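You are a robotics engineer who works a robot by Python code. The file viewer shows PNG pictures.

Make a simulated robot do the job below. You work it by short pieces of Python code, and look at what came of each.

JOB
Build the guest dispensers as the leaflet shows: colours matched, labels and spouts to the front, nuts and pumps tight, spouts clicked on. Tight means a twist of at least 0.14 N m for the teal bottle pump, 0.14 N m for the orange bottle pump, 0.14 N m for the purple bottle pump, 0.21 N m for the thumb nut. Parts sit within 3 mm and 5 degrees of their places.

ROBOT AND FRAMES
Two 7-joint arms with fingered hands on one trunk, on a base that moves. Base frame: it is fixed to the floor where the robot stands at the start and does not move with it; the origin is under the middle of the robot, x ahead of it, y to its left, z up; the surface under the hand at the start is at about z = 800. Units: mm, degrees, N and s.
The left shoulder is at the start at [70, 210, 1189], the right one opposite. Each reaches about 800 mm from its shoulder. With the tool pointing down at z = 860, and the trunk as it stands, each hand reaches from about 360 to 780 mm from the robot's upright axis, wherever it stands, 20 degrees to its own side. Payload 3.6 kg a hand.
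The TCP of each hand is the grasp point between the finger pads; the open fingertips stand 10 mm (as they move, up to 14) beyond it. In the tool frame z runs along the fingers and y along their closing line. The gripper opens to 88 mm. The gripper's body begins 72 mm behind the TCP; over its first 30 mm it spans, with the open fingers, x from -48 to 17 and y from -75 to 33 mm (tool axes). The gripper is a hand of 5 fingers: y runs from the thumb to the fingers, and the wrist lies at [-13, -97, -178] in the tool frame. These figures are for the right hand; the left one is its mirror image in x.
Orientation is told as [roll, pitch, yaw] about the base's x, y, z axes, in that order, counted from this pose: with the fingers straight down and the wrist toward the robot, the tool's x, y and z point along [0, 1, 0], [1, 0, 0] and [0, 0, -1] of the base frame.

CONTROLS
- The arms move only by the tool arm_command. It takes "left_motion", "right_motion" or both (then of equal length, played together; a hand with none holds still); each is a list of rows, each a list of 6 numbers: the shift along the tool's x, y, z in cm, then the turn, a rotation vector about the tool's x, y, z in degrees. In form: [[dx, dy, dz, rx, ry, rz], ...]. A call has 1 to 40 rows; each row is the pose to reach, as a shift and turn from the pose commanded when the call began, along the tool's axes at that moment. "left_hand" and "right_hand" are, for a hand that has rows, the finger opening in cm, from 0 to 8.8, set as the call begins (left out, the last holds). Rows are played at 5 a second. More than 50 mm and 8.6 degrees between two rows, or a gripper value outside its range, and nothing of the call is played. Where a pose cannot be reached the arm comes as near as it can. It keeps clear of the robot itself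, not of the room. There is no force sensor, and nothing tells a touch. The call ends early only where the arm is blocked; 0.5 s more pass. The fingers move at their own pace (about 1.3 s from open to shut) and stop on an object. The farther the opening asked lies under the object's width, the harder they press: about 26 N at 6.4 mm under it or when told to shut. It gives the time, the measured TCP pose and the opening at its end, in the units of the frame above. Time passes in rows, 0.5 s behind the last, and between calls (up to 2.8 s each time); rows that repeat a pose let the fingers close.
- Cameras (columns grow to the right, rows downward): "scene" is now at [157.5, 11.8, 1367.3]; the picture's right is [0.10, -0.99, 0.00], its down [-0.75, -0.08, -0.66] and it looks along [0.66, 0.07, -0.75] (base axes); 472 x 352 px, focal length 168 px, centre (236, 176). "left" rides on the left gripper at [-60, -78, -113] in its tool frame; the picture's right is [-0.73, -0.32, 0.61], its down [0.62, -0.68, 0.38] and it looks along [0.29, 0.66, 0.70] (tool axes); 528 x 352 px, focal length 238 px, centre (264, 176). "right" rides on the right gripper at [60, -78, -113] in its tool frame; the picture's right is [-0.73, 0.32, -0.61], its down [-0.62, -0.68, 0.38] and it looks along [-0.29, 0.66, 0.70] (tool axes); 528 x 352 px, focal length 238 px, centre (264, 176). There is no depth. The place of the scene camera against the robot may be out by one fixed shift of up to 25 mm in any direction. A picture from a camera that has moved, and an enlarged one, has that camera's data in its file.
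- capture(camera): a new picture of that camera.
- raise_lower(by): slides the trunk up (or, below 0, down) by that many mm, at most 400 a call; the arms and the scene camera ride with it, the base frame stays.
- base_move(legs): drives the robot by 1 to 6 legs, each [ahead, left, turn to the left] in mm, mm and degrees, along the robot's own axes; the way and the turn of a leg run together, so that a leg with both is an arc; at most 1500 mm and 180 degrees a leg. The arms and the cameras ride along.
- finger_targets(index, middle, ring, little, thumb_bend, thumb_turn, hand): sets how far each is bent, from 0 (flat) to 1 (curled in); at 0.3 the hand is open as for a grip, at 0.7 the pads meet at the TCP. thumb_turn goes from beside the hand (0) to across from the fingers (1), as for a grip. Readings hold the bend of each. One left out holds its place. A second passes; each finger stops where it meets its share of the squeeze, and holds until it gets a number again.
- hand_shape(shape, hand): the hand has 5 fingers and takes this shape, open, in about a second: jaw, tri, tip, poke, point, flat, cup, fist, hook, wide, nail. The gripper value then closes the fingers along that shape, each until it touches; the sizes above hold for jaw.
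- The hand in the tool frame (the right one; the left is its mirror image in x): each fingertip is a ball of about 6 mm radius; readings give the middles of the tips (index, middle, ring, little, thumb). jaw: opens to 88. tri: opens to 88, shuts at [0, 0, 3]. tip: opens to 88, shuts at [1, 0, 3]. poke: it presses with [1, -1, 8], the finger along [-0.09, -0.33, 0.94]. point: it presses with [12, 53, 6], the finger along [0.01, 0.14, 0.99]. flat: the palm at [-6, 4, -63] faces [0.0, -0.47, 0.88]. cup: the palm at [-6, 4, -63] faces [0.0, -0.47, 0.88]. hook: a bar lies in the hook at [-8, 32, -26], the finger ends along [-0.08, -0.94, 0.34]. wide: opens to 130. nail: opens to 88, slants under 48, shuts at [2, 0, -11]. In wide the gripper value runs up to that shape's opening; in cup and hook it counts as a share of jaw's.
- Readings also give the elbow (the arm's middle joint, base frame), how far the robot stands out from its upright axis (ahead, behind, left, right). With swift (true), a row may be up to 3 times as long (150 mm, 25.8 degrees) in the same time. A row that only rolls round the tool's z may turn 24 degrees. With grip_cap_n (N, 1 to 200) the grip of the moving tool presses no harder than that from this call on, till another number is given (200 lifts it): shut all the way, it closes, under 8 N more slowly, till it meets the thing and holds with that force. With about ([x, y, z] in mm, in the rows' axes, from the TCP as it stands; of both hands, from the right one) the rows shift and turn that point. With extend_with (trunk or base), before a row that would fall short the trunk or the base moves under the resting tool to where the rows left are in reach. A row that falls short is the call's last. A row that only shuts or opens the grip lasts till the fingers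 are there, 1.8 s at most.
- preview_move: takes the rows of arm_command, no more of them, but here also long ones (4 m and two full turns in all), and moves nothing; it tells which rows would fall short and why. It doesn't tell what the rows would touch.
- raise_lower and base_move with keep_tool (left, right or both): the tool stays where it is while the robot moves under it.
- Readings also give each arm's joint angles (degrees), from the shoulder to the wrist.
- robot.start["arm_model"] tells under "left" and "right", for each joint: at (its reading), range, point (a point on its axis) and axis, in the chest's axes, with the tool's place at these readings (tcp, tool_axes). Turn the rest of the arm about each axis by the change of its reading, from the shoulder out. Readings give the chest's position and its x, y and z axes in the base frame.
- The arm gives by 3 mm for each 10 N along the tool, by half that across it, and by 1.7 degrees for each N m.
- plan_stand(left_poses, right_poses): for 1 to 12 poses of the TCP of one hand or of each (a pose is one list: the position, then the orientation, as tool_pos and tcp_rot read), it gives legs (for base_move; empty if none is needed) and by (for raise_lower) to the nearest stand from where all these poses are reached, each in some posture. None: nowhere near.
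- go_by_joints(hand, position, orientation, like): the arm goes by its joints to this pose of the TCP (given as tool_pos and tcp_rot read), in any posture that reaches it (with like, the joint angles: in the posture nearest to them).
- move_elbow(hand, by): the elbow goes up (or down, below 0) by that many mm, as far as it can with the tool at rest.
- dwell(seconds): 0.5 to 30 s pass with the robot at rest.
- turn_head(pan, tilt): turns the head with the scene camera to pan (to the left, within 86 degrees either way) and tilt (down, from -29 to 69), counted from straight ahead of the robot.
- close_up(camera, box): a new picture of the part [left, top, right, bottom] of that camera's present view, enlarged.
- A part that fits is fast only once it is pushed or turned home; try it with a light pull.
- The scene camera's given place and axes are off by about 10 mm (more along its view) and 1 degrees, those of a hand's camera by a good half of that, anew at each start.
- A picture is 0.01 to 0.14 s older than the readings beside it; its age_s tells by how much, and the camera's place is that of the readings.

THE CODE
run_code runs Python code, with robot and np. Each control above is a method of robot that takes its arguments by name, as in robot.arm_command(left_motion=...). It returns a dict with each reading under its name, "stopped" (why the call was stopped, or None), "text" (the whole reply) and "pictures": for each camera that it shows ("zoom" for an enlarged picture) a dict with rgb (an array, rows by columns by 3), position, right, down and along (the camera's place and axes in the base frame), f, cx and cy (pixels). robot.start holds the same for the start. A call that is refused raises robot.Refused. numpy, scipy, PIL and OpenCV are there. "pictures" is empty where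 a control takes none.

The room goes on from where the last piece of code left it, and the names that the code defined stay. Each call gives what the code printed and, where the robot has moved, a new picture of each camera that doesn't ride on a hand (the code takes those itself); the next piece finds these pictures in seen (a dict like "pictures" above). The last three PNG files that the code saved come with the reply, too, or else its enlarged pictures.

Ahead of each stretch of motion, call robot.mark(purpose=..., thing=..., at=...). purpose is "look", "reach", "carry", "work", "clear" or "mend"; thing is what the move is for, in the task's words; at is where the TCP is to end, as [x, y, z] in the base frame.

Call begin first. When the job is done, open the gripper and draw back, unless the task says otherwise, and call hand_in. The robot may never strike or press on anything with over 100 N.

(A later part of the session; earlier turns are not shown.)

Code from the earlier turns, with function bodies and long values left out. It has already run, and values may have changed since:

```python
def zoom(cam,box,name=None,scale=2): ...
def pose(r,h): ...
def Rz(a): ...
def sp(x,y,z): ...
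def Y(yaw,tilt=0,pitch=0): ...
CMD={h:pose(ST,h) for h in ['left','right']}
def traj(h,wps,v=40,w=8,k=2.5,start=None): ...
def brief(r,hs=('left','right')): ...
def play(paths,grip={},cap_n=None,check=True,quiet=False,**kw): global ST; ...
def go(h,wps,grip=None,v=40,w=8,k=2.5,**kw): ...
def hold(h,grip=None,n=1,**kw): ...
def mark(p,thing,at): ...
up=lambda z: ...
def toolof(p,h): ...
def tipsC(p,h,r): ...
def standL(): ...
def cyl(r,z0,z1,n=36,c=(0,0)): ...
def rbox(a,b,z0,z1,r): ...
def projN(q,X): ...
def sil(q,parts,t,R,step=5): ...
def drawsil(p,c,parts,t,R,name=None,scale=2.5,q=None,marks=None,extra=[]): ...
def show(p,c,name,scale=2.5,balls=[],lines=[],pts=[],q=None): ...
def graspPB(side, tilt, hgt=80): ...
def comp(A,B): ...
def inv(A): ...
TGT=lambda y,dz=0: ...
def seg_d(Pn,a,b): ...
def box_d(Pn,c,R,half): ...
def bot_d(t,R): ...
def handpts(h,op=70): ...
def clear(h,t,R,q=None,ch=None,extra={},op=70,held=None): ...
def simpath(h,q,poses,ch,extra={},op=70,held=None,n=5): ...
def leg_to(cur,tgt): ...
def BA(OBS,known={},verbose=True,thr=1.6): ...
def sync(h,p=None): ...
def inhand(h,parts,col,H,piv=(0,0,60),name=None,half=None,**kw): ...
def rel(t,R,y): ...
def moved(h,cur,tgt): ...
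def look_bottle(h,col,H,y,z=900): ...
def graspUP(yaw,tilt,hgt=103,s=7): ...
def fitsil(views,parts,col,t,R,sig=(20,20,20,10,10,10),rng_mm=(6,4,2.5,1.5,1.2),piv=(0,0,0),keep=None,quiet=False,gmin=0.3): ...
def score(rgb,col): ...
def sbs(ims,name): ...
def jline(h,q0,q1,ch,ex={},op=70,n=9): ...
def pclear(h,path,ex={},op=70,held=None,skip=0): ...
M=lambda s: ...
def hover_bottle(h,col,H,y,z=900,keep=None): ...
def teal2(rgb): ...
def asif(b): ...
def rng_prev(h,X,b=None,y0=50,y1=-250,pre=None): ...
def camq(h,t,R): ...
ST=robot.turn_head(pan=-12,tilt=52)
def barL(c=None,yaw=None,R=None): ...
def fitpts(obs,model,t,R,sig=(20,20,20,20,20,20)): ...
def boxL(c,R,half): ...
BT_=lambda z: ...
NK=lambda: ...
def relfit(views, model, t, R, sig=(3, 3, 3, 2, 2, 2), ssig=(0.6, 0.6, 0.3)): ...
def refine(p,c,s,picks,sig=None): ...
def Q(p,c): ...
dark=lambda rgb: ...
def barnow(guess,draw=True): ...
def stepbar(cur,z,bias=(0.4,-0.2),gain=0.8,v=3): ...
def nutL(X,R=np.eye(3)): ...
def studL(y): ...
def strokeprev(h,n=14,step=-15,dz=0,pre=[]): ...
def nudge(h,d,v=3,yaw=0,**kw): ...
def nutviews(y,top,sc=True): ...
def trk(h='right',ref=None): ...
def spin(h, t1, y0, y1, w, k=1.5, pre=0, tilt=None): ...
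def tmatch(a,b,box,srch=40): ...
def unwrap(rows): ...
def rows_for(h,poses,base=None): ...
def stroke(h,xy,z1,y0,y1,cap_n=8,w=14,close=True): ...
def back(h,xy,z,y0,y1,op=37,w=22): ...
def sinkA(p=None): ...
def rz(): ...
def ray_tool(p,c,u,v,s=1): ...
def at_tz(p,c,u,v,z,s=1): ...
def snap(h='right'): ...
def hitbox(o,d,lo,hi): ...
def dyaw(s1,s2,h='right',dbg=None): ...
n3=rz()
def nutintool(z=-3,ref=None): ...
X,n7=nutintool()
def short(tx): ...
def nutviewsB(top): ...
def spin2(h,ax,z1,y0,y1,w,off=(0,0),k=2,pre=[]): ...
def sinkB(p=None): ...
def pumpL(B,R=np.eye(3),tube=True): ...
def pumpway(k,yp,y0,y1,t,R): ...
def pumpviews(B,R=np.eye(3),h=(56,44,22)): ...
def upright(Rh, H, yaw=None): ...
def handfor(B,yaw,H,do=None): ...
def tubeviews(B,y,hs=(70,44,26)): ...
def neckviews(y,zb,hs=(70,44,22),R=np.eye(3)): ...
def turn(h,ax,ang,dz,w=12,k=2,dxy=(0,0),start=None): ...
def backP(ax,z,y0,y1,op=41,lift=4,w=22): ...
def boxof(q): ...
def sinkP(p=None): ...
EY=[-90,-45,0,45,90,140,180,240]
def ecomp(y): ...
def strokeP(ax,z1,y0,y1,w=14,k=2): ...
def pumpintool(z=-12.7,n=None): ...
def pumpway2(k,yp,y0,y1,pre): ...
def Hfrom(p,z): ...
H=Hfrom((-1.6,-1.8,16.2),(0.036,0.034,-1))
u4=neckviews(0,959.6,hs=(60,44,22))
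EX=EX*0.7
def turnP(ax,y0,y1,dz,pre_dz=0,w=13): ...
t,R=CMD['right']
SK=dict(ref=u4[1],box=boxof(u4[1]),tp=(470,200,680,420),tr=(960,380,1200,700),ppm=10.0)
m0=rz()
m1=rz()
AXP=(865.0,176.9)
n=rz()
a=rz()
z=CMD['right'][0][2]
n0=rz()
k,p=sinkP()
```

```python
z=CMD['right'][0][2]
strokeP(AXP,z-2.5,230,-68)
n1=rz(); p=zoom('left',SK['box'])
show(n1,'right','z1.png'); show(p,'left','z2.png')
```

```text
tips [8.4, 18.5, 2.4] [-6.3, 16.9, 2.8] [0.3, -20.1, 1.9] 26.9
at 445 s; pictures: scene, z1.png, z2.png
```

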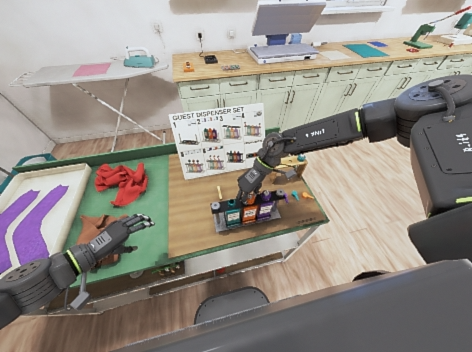

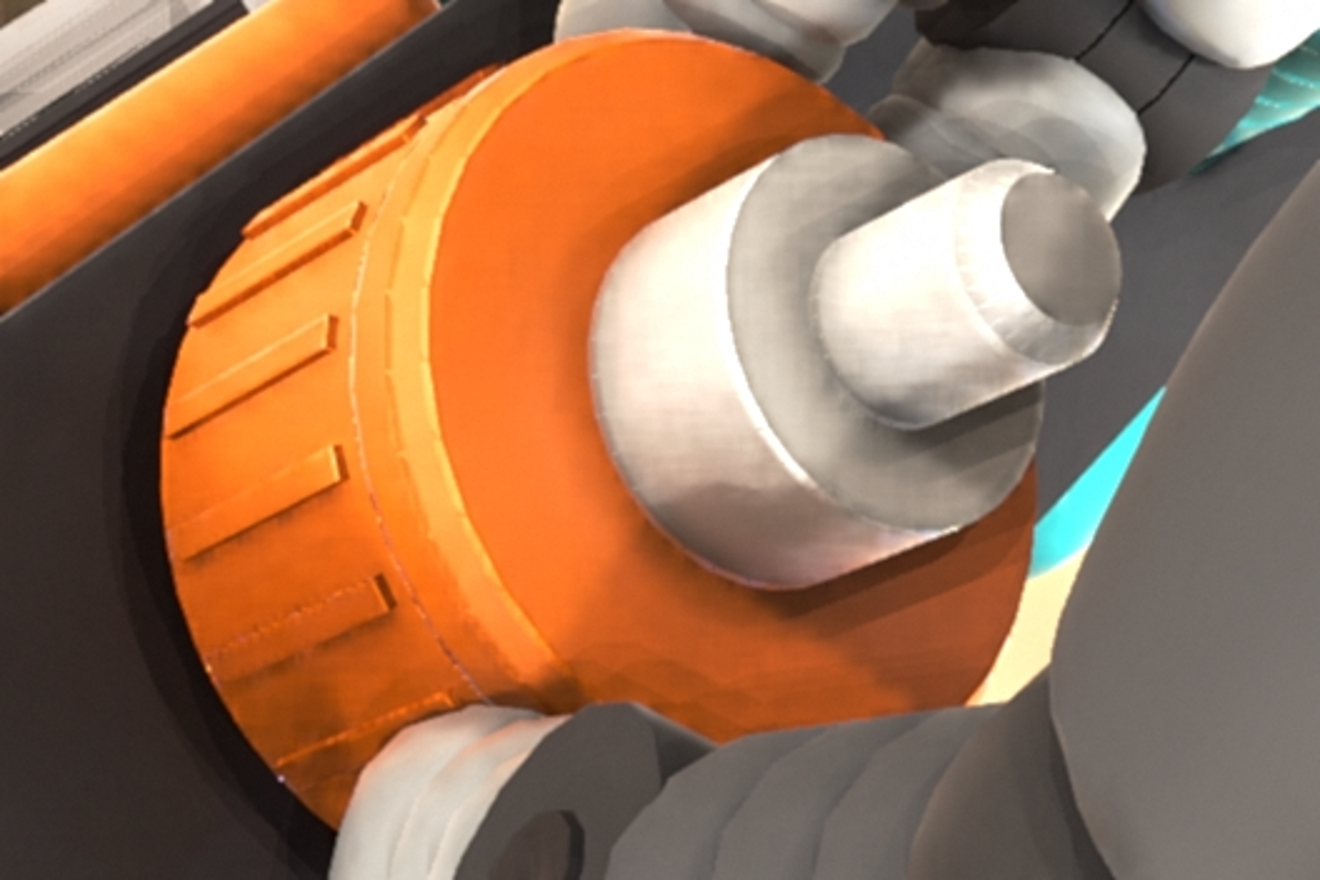

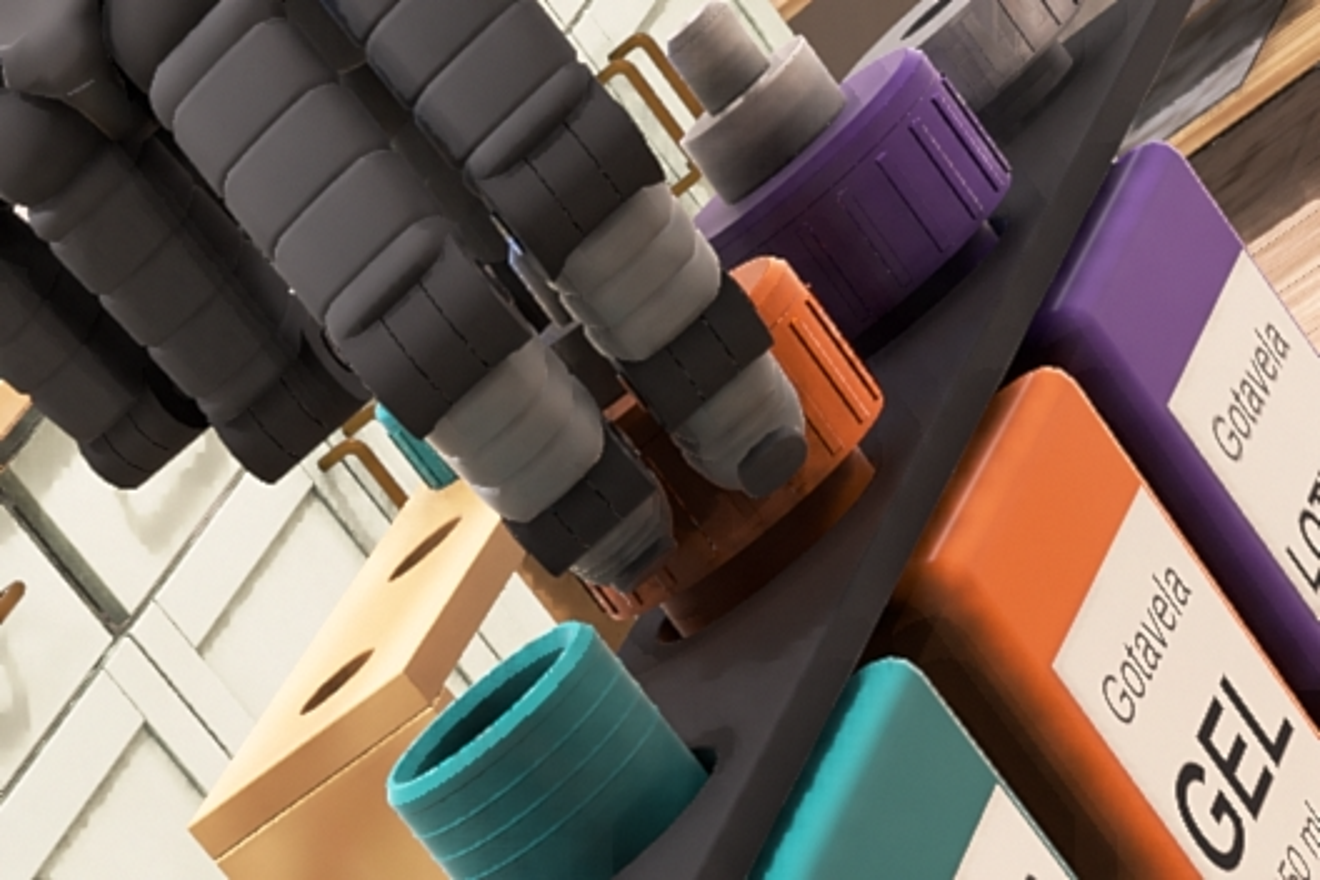

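```python
z=CMD['right'][0][2]
backP(AXP,z,-68,230)
k,p=sinkP(); n2=rz()
print(CMD['right'][0],ST['right_tool_pos'] if 'right_tool_pos' in ST else pose('right'))
show(n2,'right','z1.png'); show(p,'left','z2.png')
```

```text
sunk 4.60 mm, side -0.47 ref [ -6.7 -10. ] scores 0.82 0.98
[865.  176.9 967.9] [866.7, 176.3, 968.9]
at 450 s; pictures: scene, z1.png, z2.png
```

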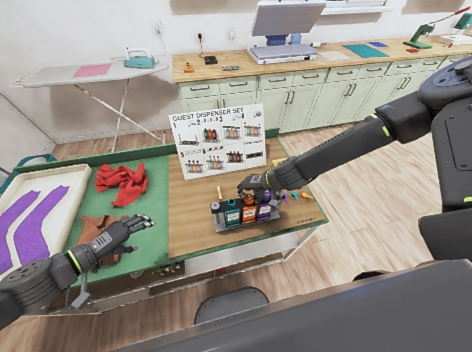

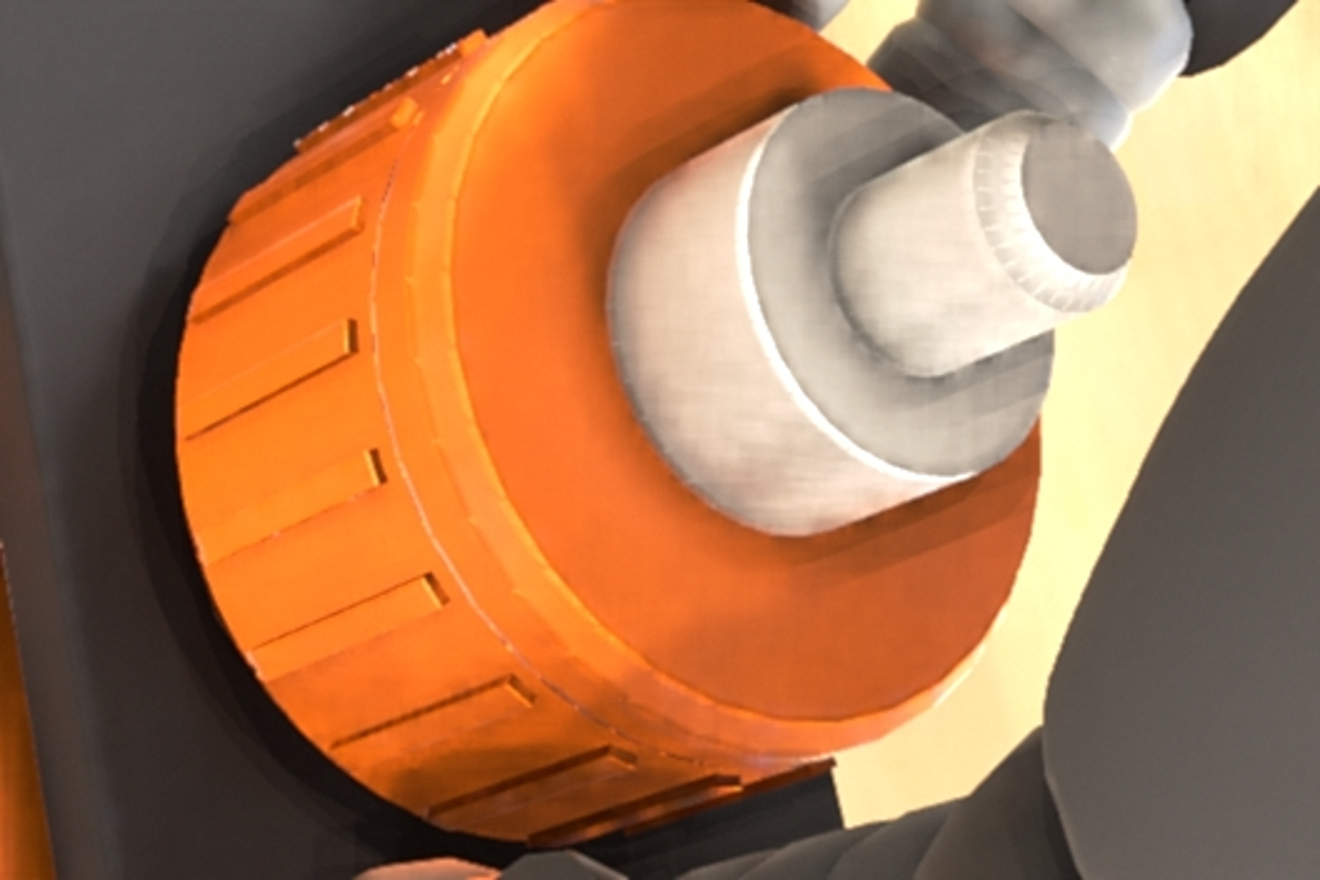

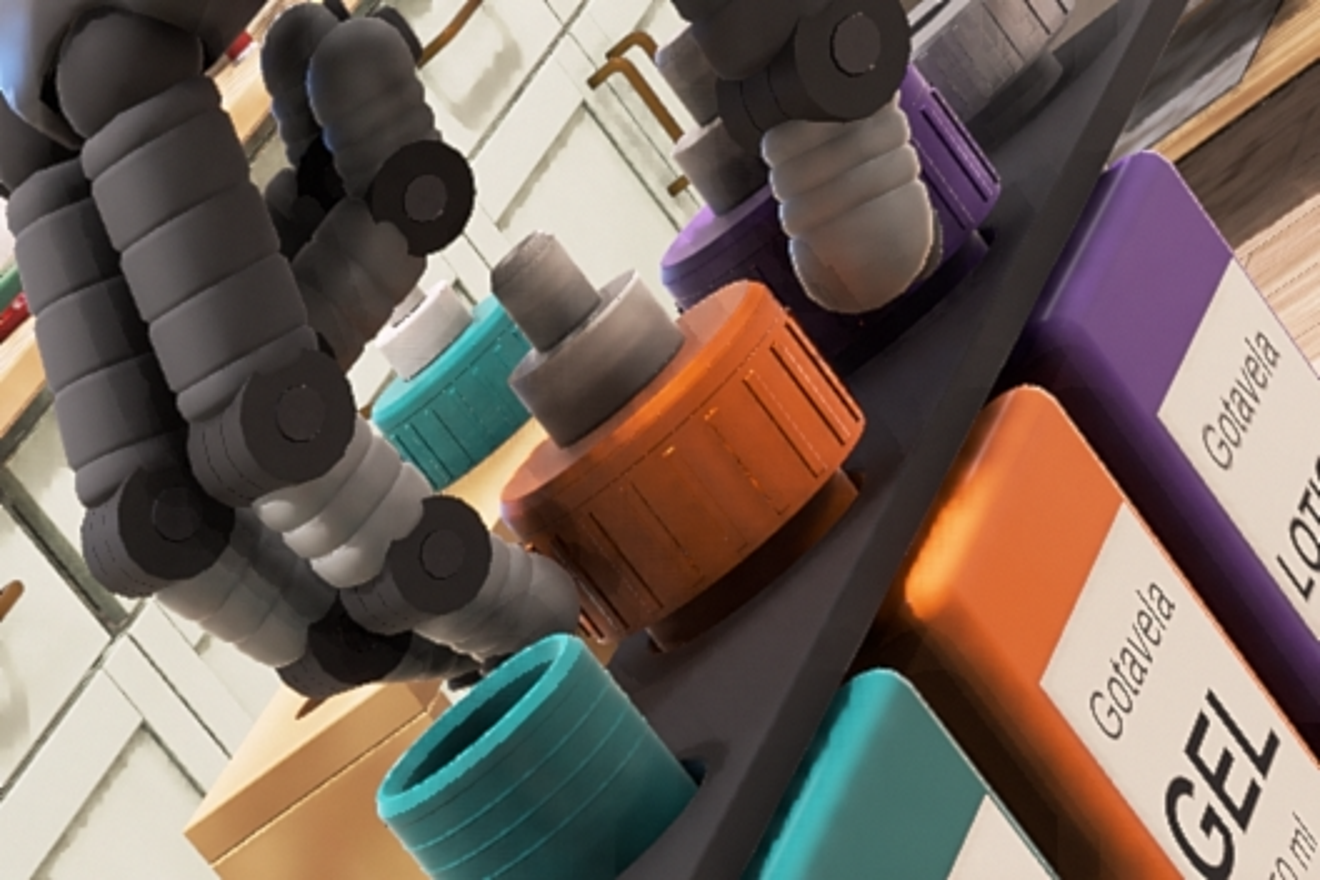

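```python
print(at_tz(n2,'right',899,283,-12.7,2.5), at_tz(n0,'right',882,340,-12.7,2.5), at_tz(n1,'right',885,332,-12.7,2.5))
print(ST['right_fingertips'], ST['right_tcp_rot'] if 'right_tcp_rot' in ST else '')
a=zoom('left',[336,40,394,79]); show(a,'left','z1.png')
```

```text
[  0.6   3.1 -12.7] [  0.3   0.3 -12.7] [  0.3   0.7 -12.7]
[[6.9, 26.1, 3.6], [-7.7, 25.6, 3.2], [-21.6, -5.7, -47.1], [-31.9, -7.1, -52.1], [0.1, -26.9, 2.8]] [-0.1, 0.1, -129.9]
at 450 s; pictures: z1.png
```

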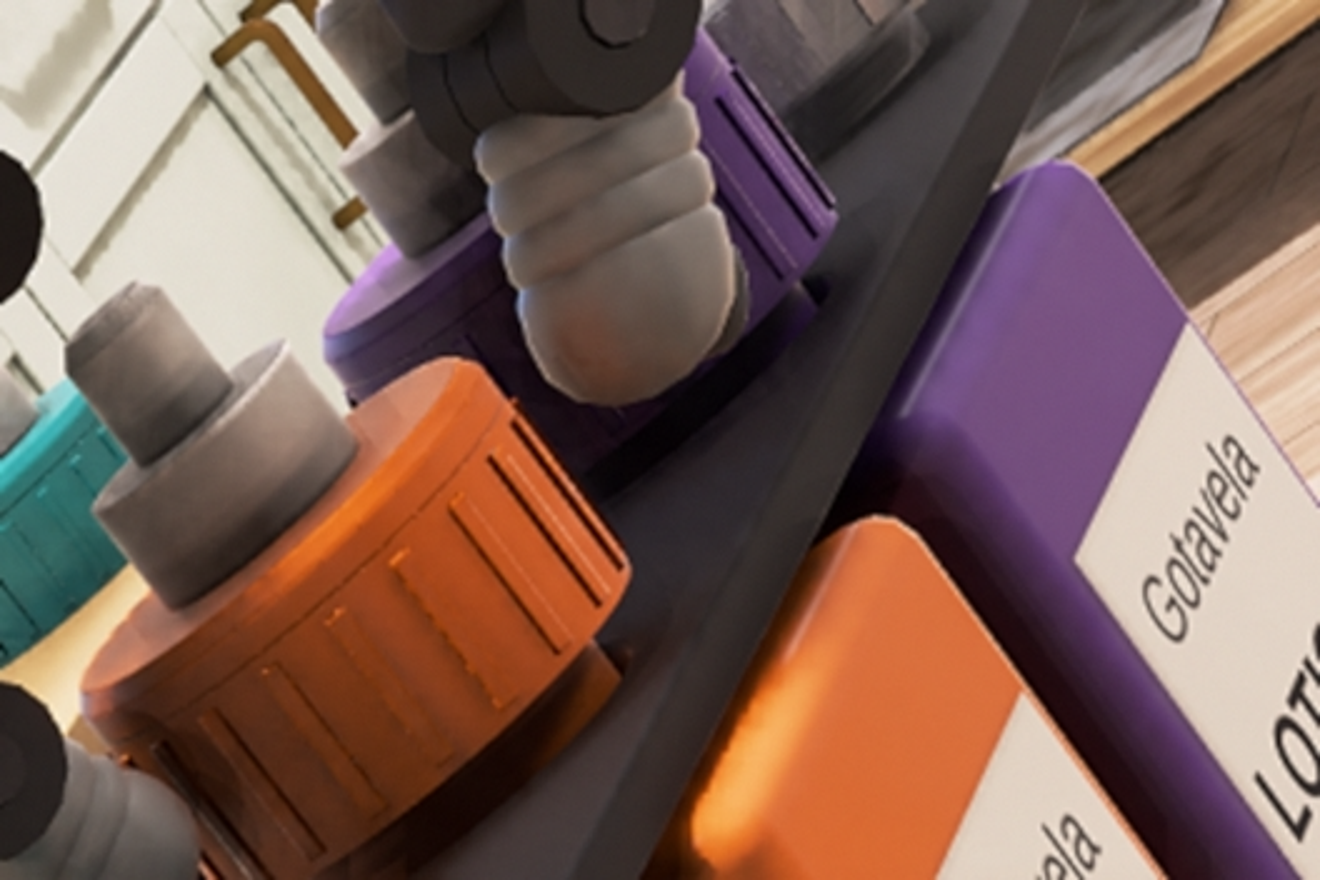

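```python
z=CMD['right'][0][2]; AXP=(863.9,175.7)
mark('work','orange bottle pump',[865,174,z-1.5+1.1])
go('right',[(np.r_[AXP,z-0.2],Y(205))],v=3,w=14,k=1,quiet=True)
n3=rz(); print(pose('right')[0]); show(n3,'right','z1.png')
```

```text
Traceback (most recent call last):
  File "code179", line 4, in <module>
    n3=rz(); print(pose('right')[0]); show(n3,'right','z1.png')
                   ~~~~^^^^^^^^^
TypeError: pose() missing 1 required positional argument: 'h'
at 451 s; pictures: scene, 1209_zoom.png
```

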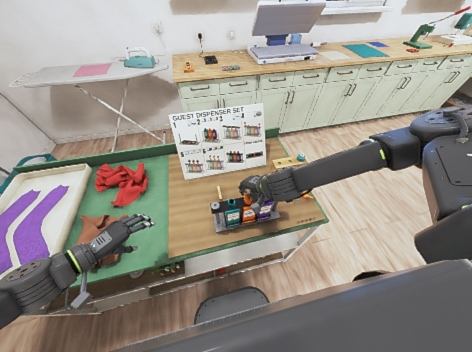

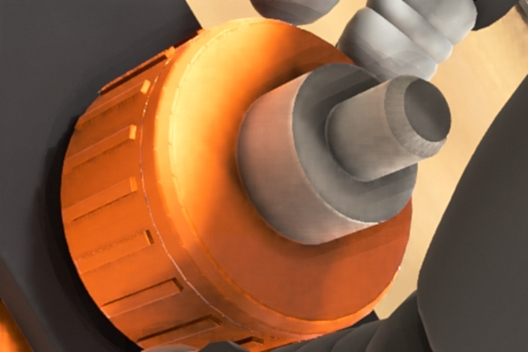

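```python
print(at_tz(n3,'right',885,357,-12.7,2.5), ST['right_tool_pos'])
hold('right',0,1,cap_n=18,quiet=True); print(ST['right_gripper_width'],ST['right_fingertips'])
n4=rz()
z=CMD['right'][0][2]
strokeP(AXP,z-1.1,205,70,w=12)
n5=rz(); p=zoom('left',SK['box'])
show(n4,'right','z1.png'); show(n5,'right','z2.png'); show(p,'left','z3.png')
```

```text
[ -0.1  -0.3 -12.7] [863.7, 174.7, 967.9]
27.1 [[8.1, 17.1, 3.1], [-6.8, 17.6, 3.1], [-21.6, -5.7, -47.1], [-31.1, -7.5, -53.1], [0.2, -21.6, 1.0]]
tips [8.0, 16.8, 3.1] [-6.8, 17.6, 3.1] [-5.4, -19.6, 1.8] 20.9
at 456 s; pictures: scene, z1.png, z2.png, z3.png
```

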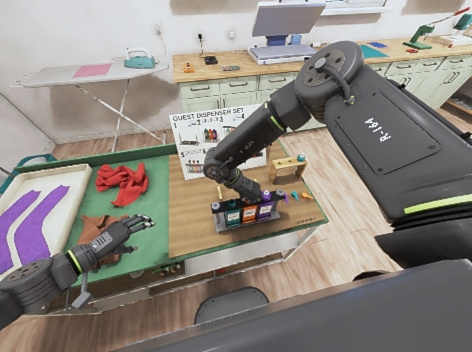

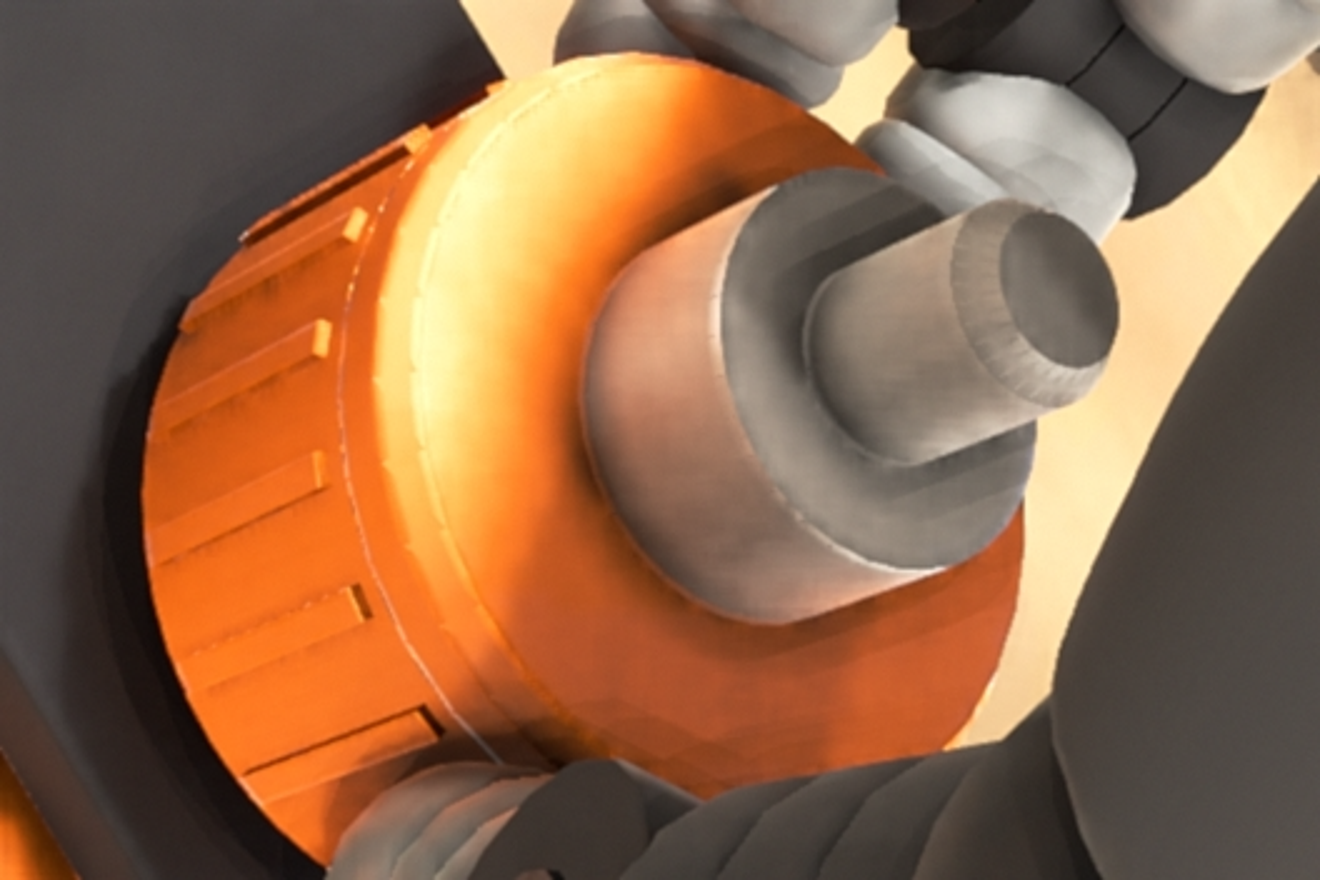

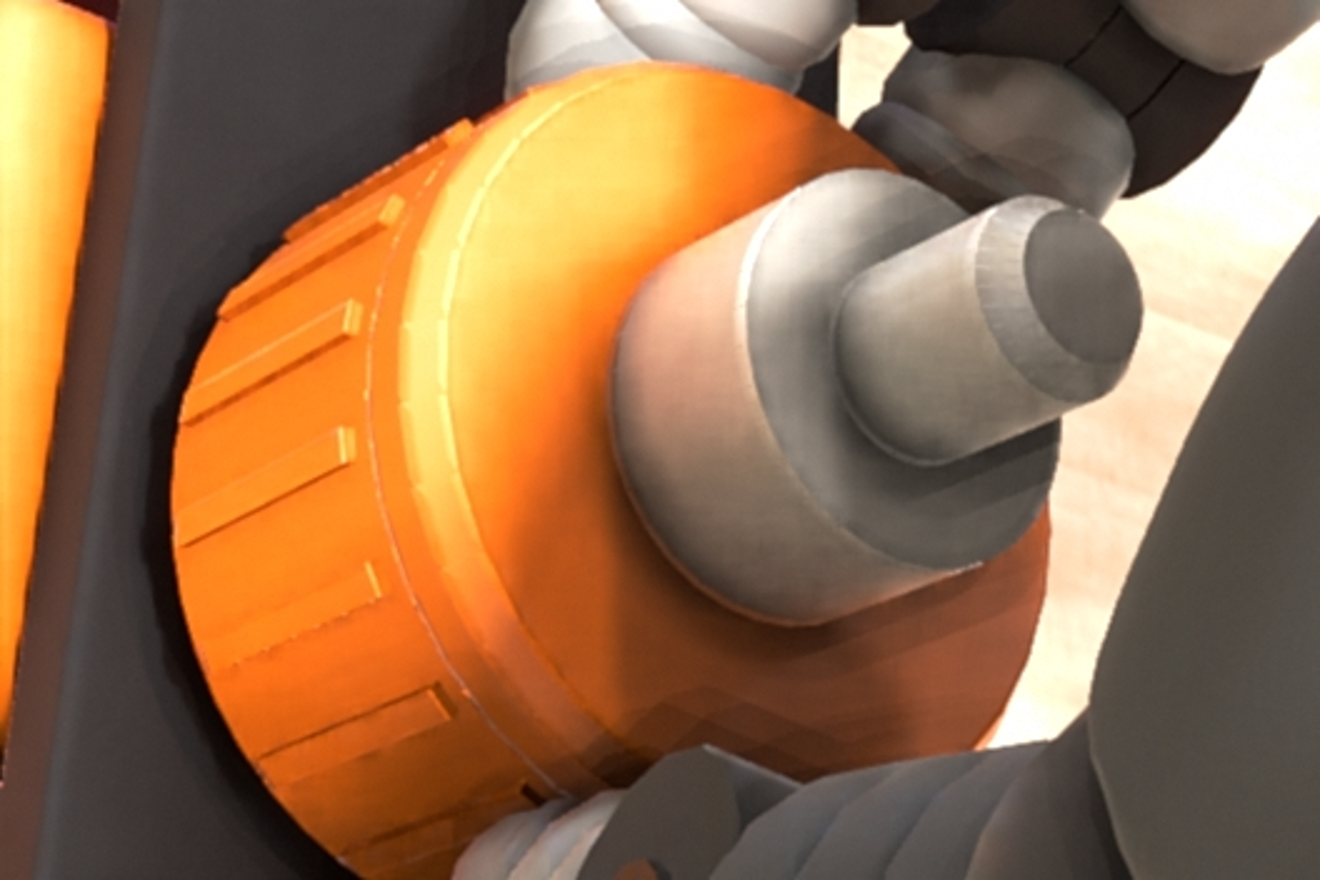

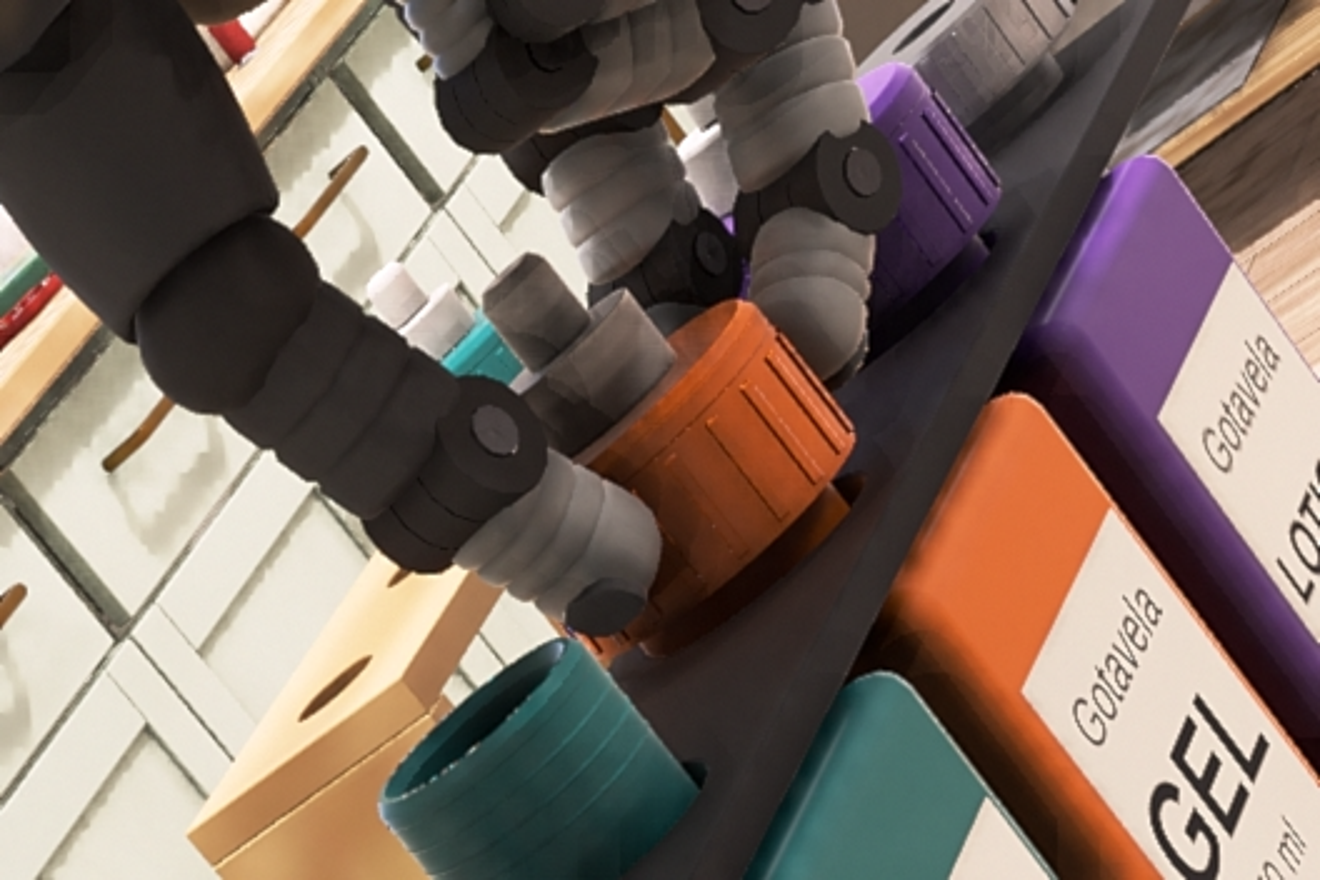

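```python
S2=snap(); r0=ST['right_tcp_rot']
mark('clear','orange bottle pump',ST['right_tool_pos'])
hold('right',44,2,quiet=True); S3=snap(); x=dyaw(S2,S3); print(r0,ST['right_tcp_rot'],ST['right_tool_pos'])
k,p=sinkP(); n6=rz()
show(n6,'right','z1.png'); show(p,'left','z2.png')
```

```text
n [25  0 34 46] inl 0.76 shift [-2.17, 0.13, -0.38] turn [-0.216, 0.041, -0.308] sd 0.004 -> 0.18 N m
[-0.1, -0.1, 70.3] [-0.1, 0.0, 70.0] [864.3, 174.3, 965.7]
sunk 5.51 mm, side -0.33 ref [ -4. -11.] scores 0.58 0.96
at 458 s; pictures: scene, z1.png, z2.png
```

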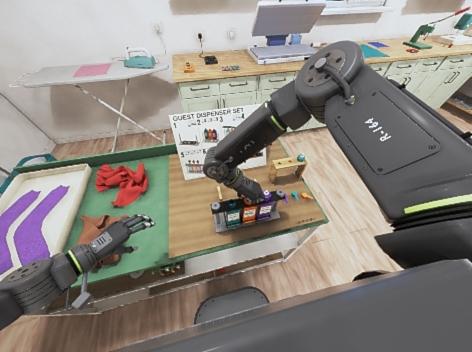

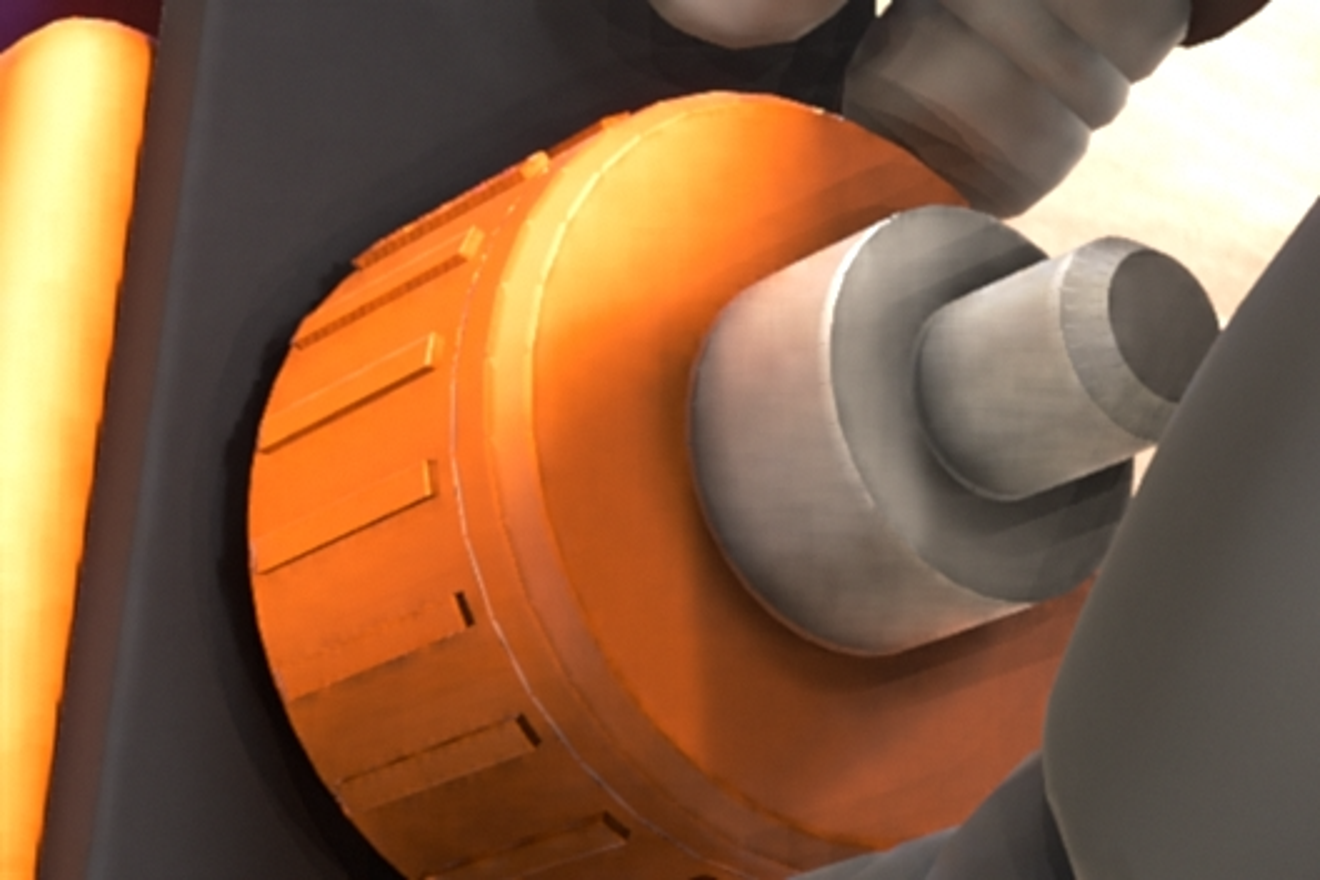

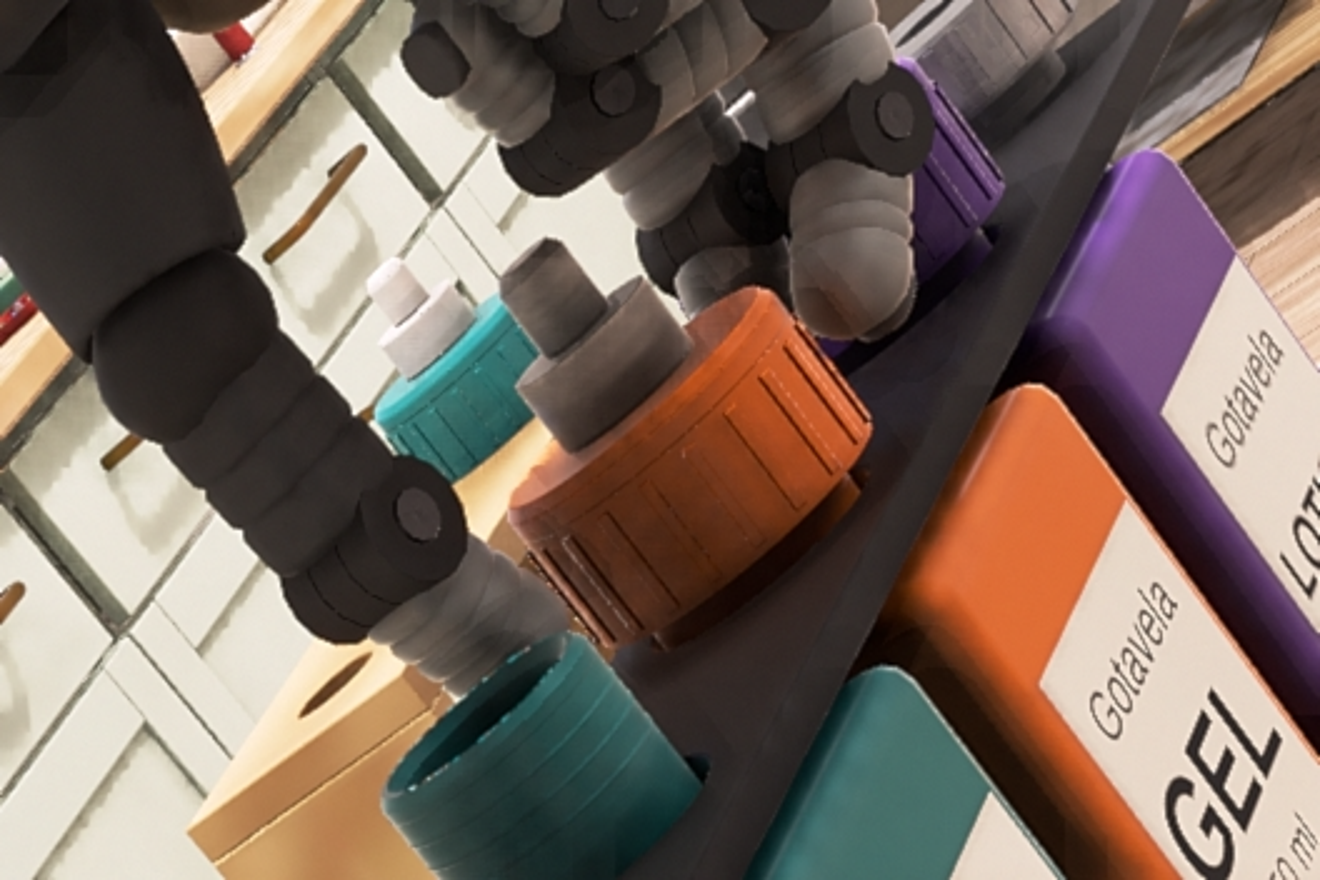

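```python
X=at_tz(n6,'right',985,405,-12.7,2.5); print(X)
t,R=CMD['right']; d=R@np.array([X[0]+0.2,X[1]+0.2,0]); print(t,d,t+d, ecomp(70),ecomp(15))
AX2=(t+d-ecomp(70))[:2]; print(AX2)
mark('reach','orange bottle pump',[AX2[0],AX2[1]-1,t[2]])
go('right',[(np.r_[AX2,t[2]+0.4]+ecomp(42),Y(42)),(np.r_[AX2,t[2]+0.7]+ecomp(15),Y(15))],v=3,w=14,k=1,quiet=True)
n7=rz(); show(n7,'right','z1.png'); print(ST['right_tool_pos'])
```

```text
[ -5.2   1.1 -12.7]
[863.  176.4 966.6] [ 5.1 -0.4  0. ] [868.1 176.  966.6] [-0.9  0.7  0. ] [-0.9  0.9  0. ]
[869.  175.3]
Traceback (most recent call last):
  File "code182", line 5, in <module>
    go('right',[(np.r_[AX2,t[2]+0.4]+ecomp(42),Y(42)),(np.r_[AX2,t[2]+0.7]+ecomp(15),Y(15))],v=3,w=14,k=1,quiet=True)
    ~~^^^^^^^^^^^^^^^^^^^^^^^^^^^^^^^^^^^^^^^^^^^^^^^^^^^^^^^^^^^^^^^^^^^^^^^^^^^^^^^^^^^^^^^^^^^^^^^^^^^^^^^^^^^^^^^
  File "code24", line 39, in go
    return play({h:traj(h,wps,v,w,k)},{h:grip} if grip is not None else {},**kw)
  File "code24", line 32, in play
    r=robot.arm_command(**a,**kw); ST=r
Refused: row 2 steps farther than a row can; nothing moved
at 458 s; pictures: scene
```

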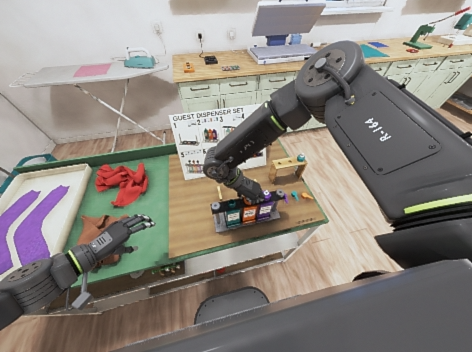

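```python
AX2=np.array([867.0,175.2])
mark('reach','orange bottle pump',[866.5,174.5,t[2]+1])
go('right',[(np.r_[AX2,t[2]+0.6]+ecomp(42),Y(42)),(np.r_[AX2,t[2]+1.2]+ecomp(15),Y(15))],v=3,w=8,k=1,quiet=True)
n7=rz(); show(n7,'right','z1.png'); print(ST['right_tool_pos'])
```

```text
[867.2, 173.9, 969.0]
at 460 s; pictures: scene, z1.png
```

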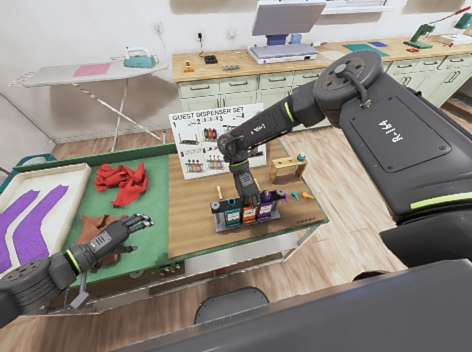

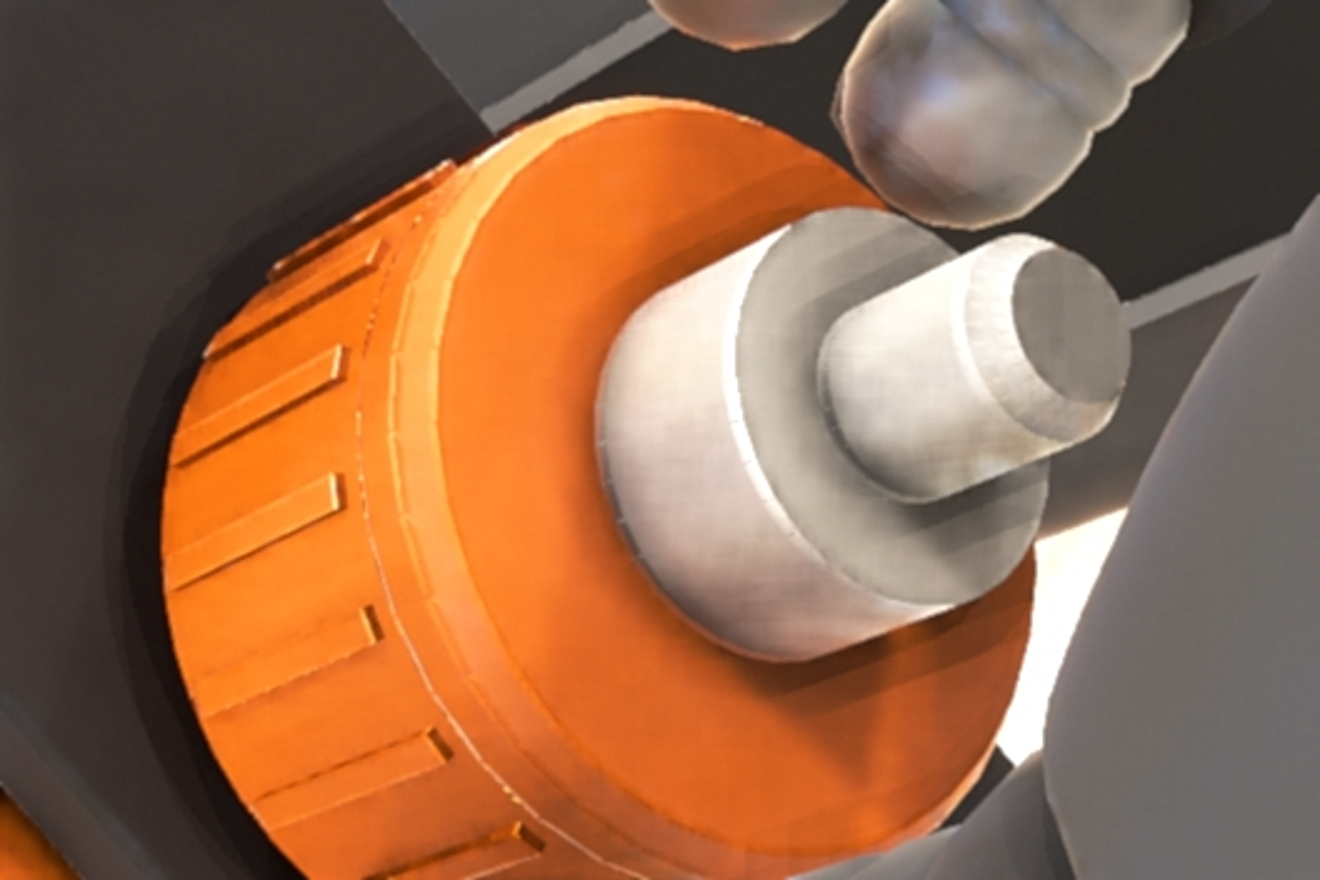

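```python
X=at_tz(n7,'right',893,407,-12.7,2.5); print(X)
t,R=CMD['right']; t1=t+R@np.array([X[0]+0.5,X[1]+0.3,0.6]); print(t1)
mark('work','orange bottle pump',t1)
play({'right':[(t1,R)]},quiet=True)
hold('right',0,1,cap_n=18,quiet=True); print(ST['right_gripper_width'],ST['right_fingertips'])
n8=rz()
go('right',[(t1-up(0.1),Y(15-23))],w=4,k=1,quiet=True); print(ST['right_gripper_width'],ST['right_fingertips'],ST['right_tcp_rot'])
n9=rz(); p=zoom('left',SK['box'])
show(n8,'right','z1.png'); show(n9,'right','z2.png'); show(p,'left','z3.png')
```

```text
[ -1.2  -1.9 -12.7]
[864.7 174.9 967.2]
26.0 [[7.1, 18.5, 2.9], [-7.3, 16.5, 2.8], [-20.8, -6.2, -49.2], [-30.5, -7.4, -54.7], [0.3, -19.7, 2.0]]
21.9 [[8.1, 16.6, 2.6], [-6.5, 18.4, 2.9], [-20.4, -2.5, -54.9], [-30.8, -5.0, -59.2], [-3.8, -20.1, 1.8]] [0.0, 0.0, -7.6]
at 464 s; pictures: scene, z1.png, z2.png, z3.png
```

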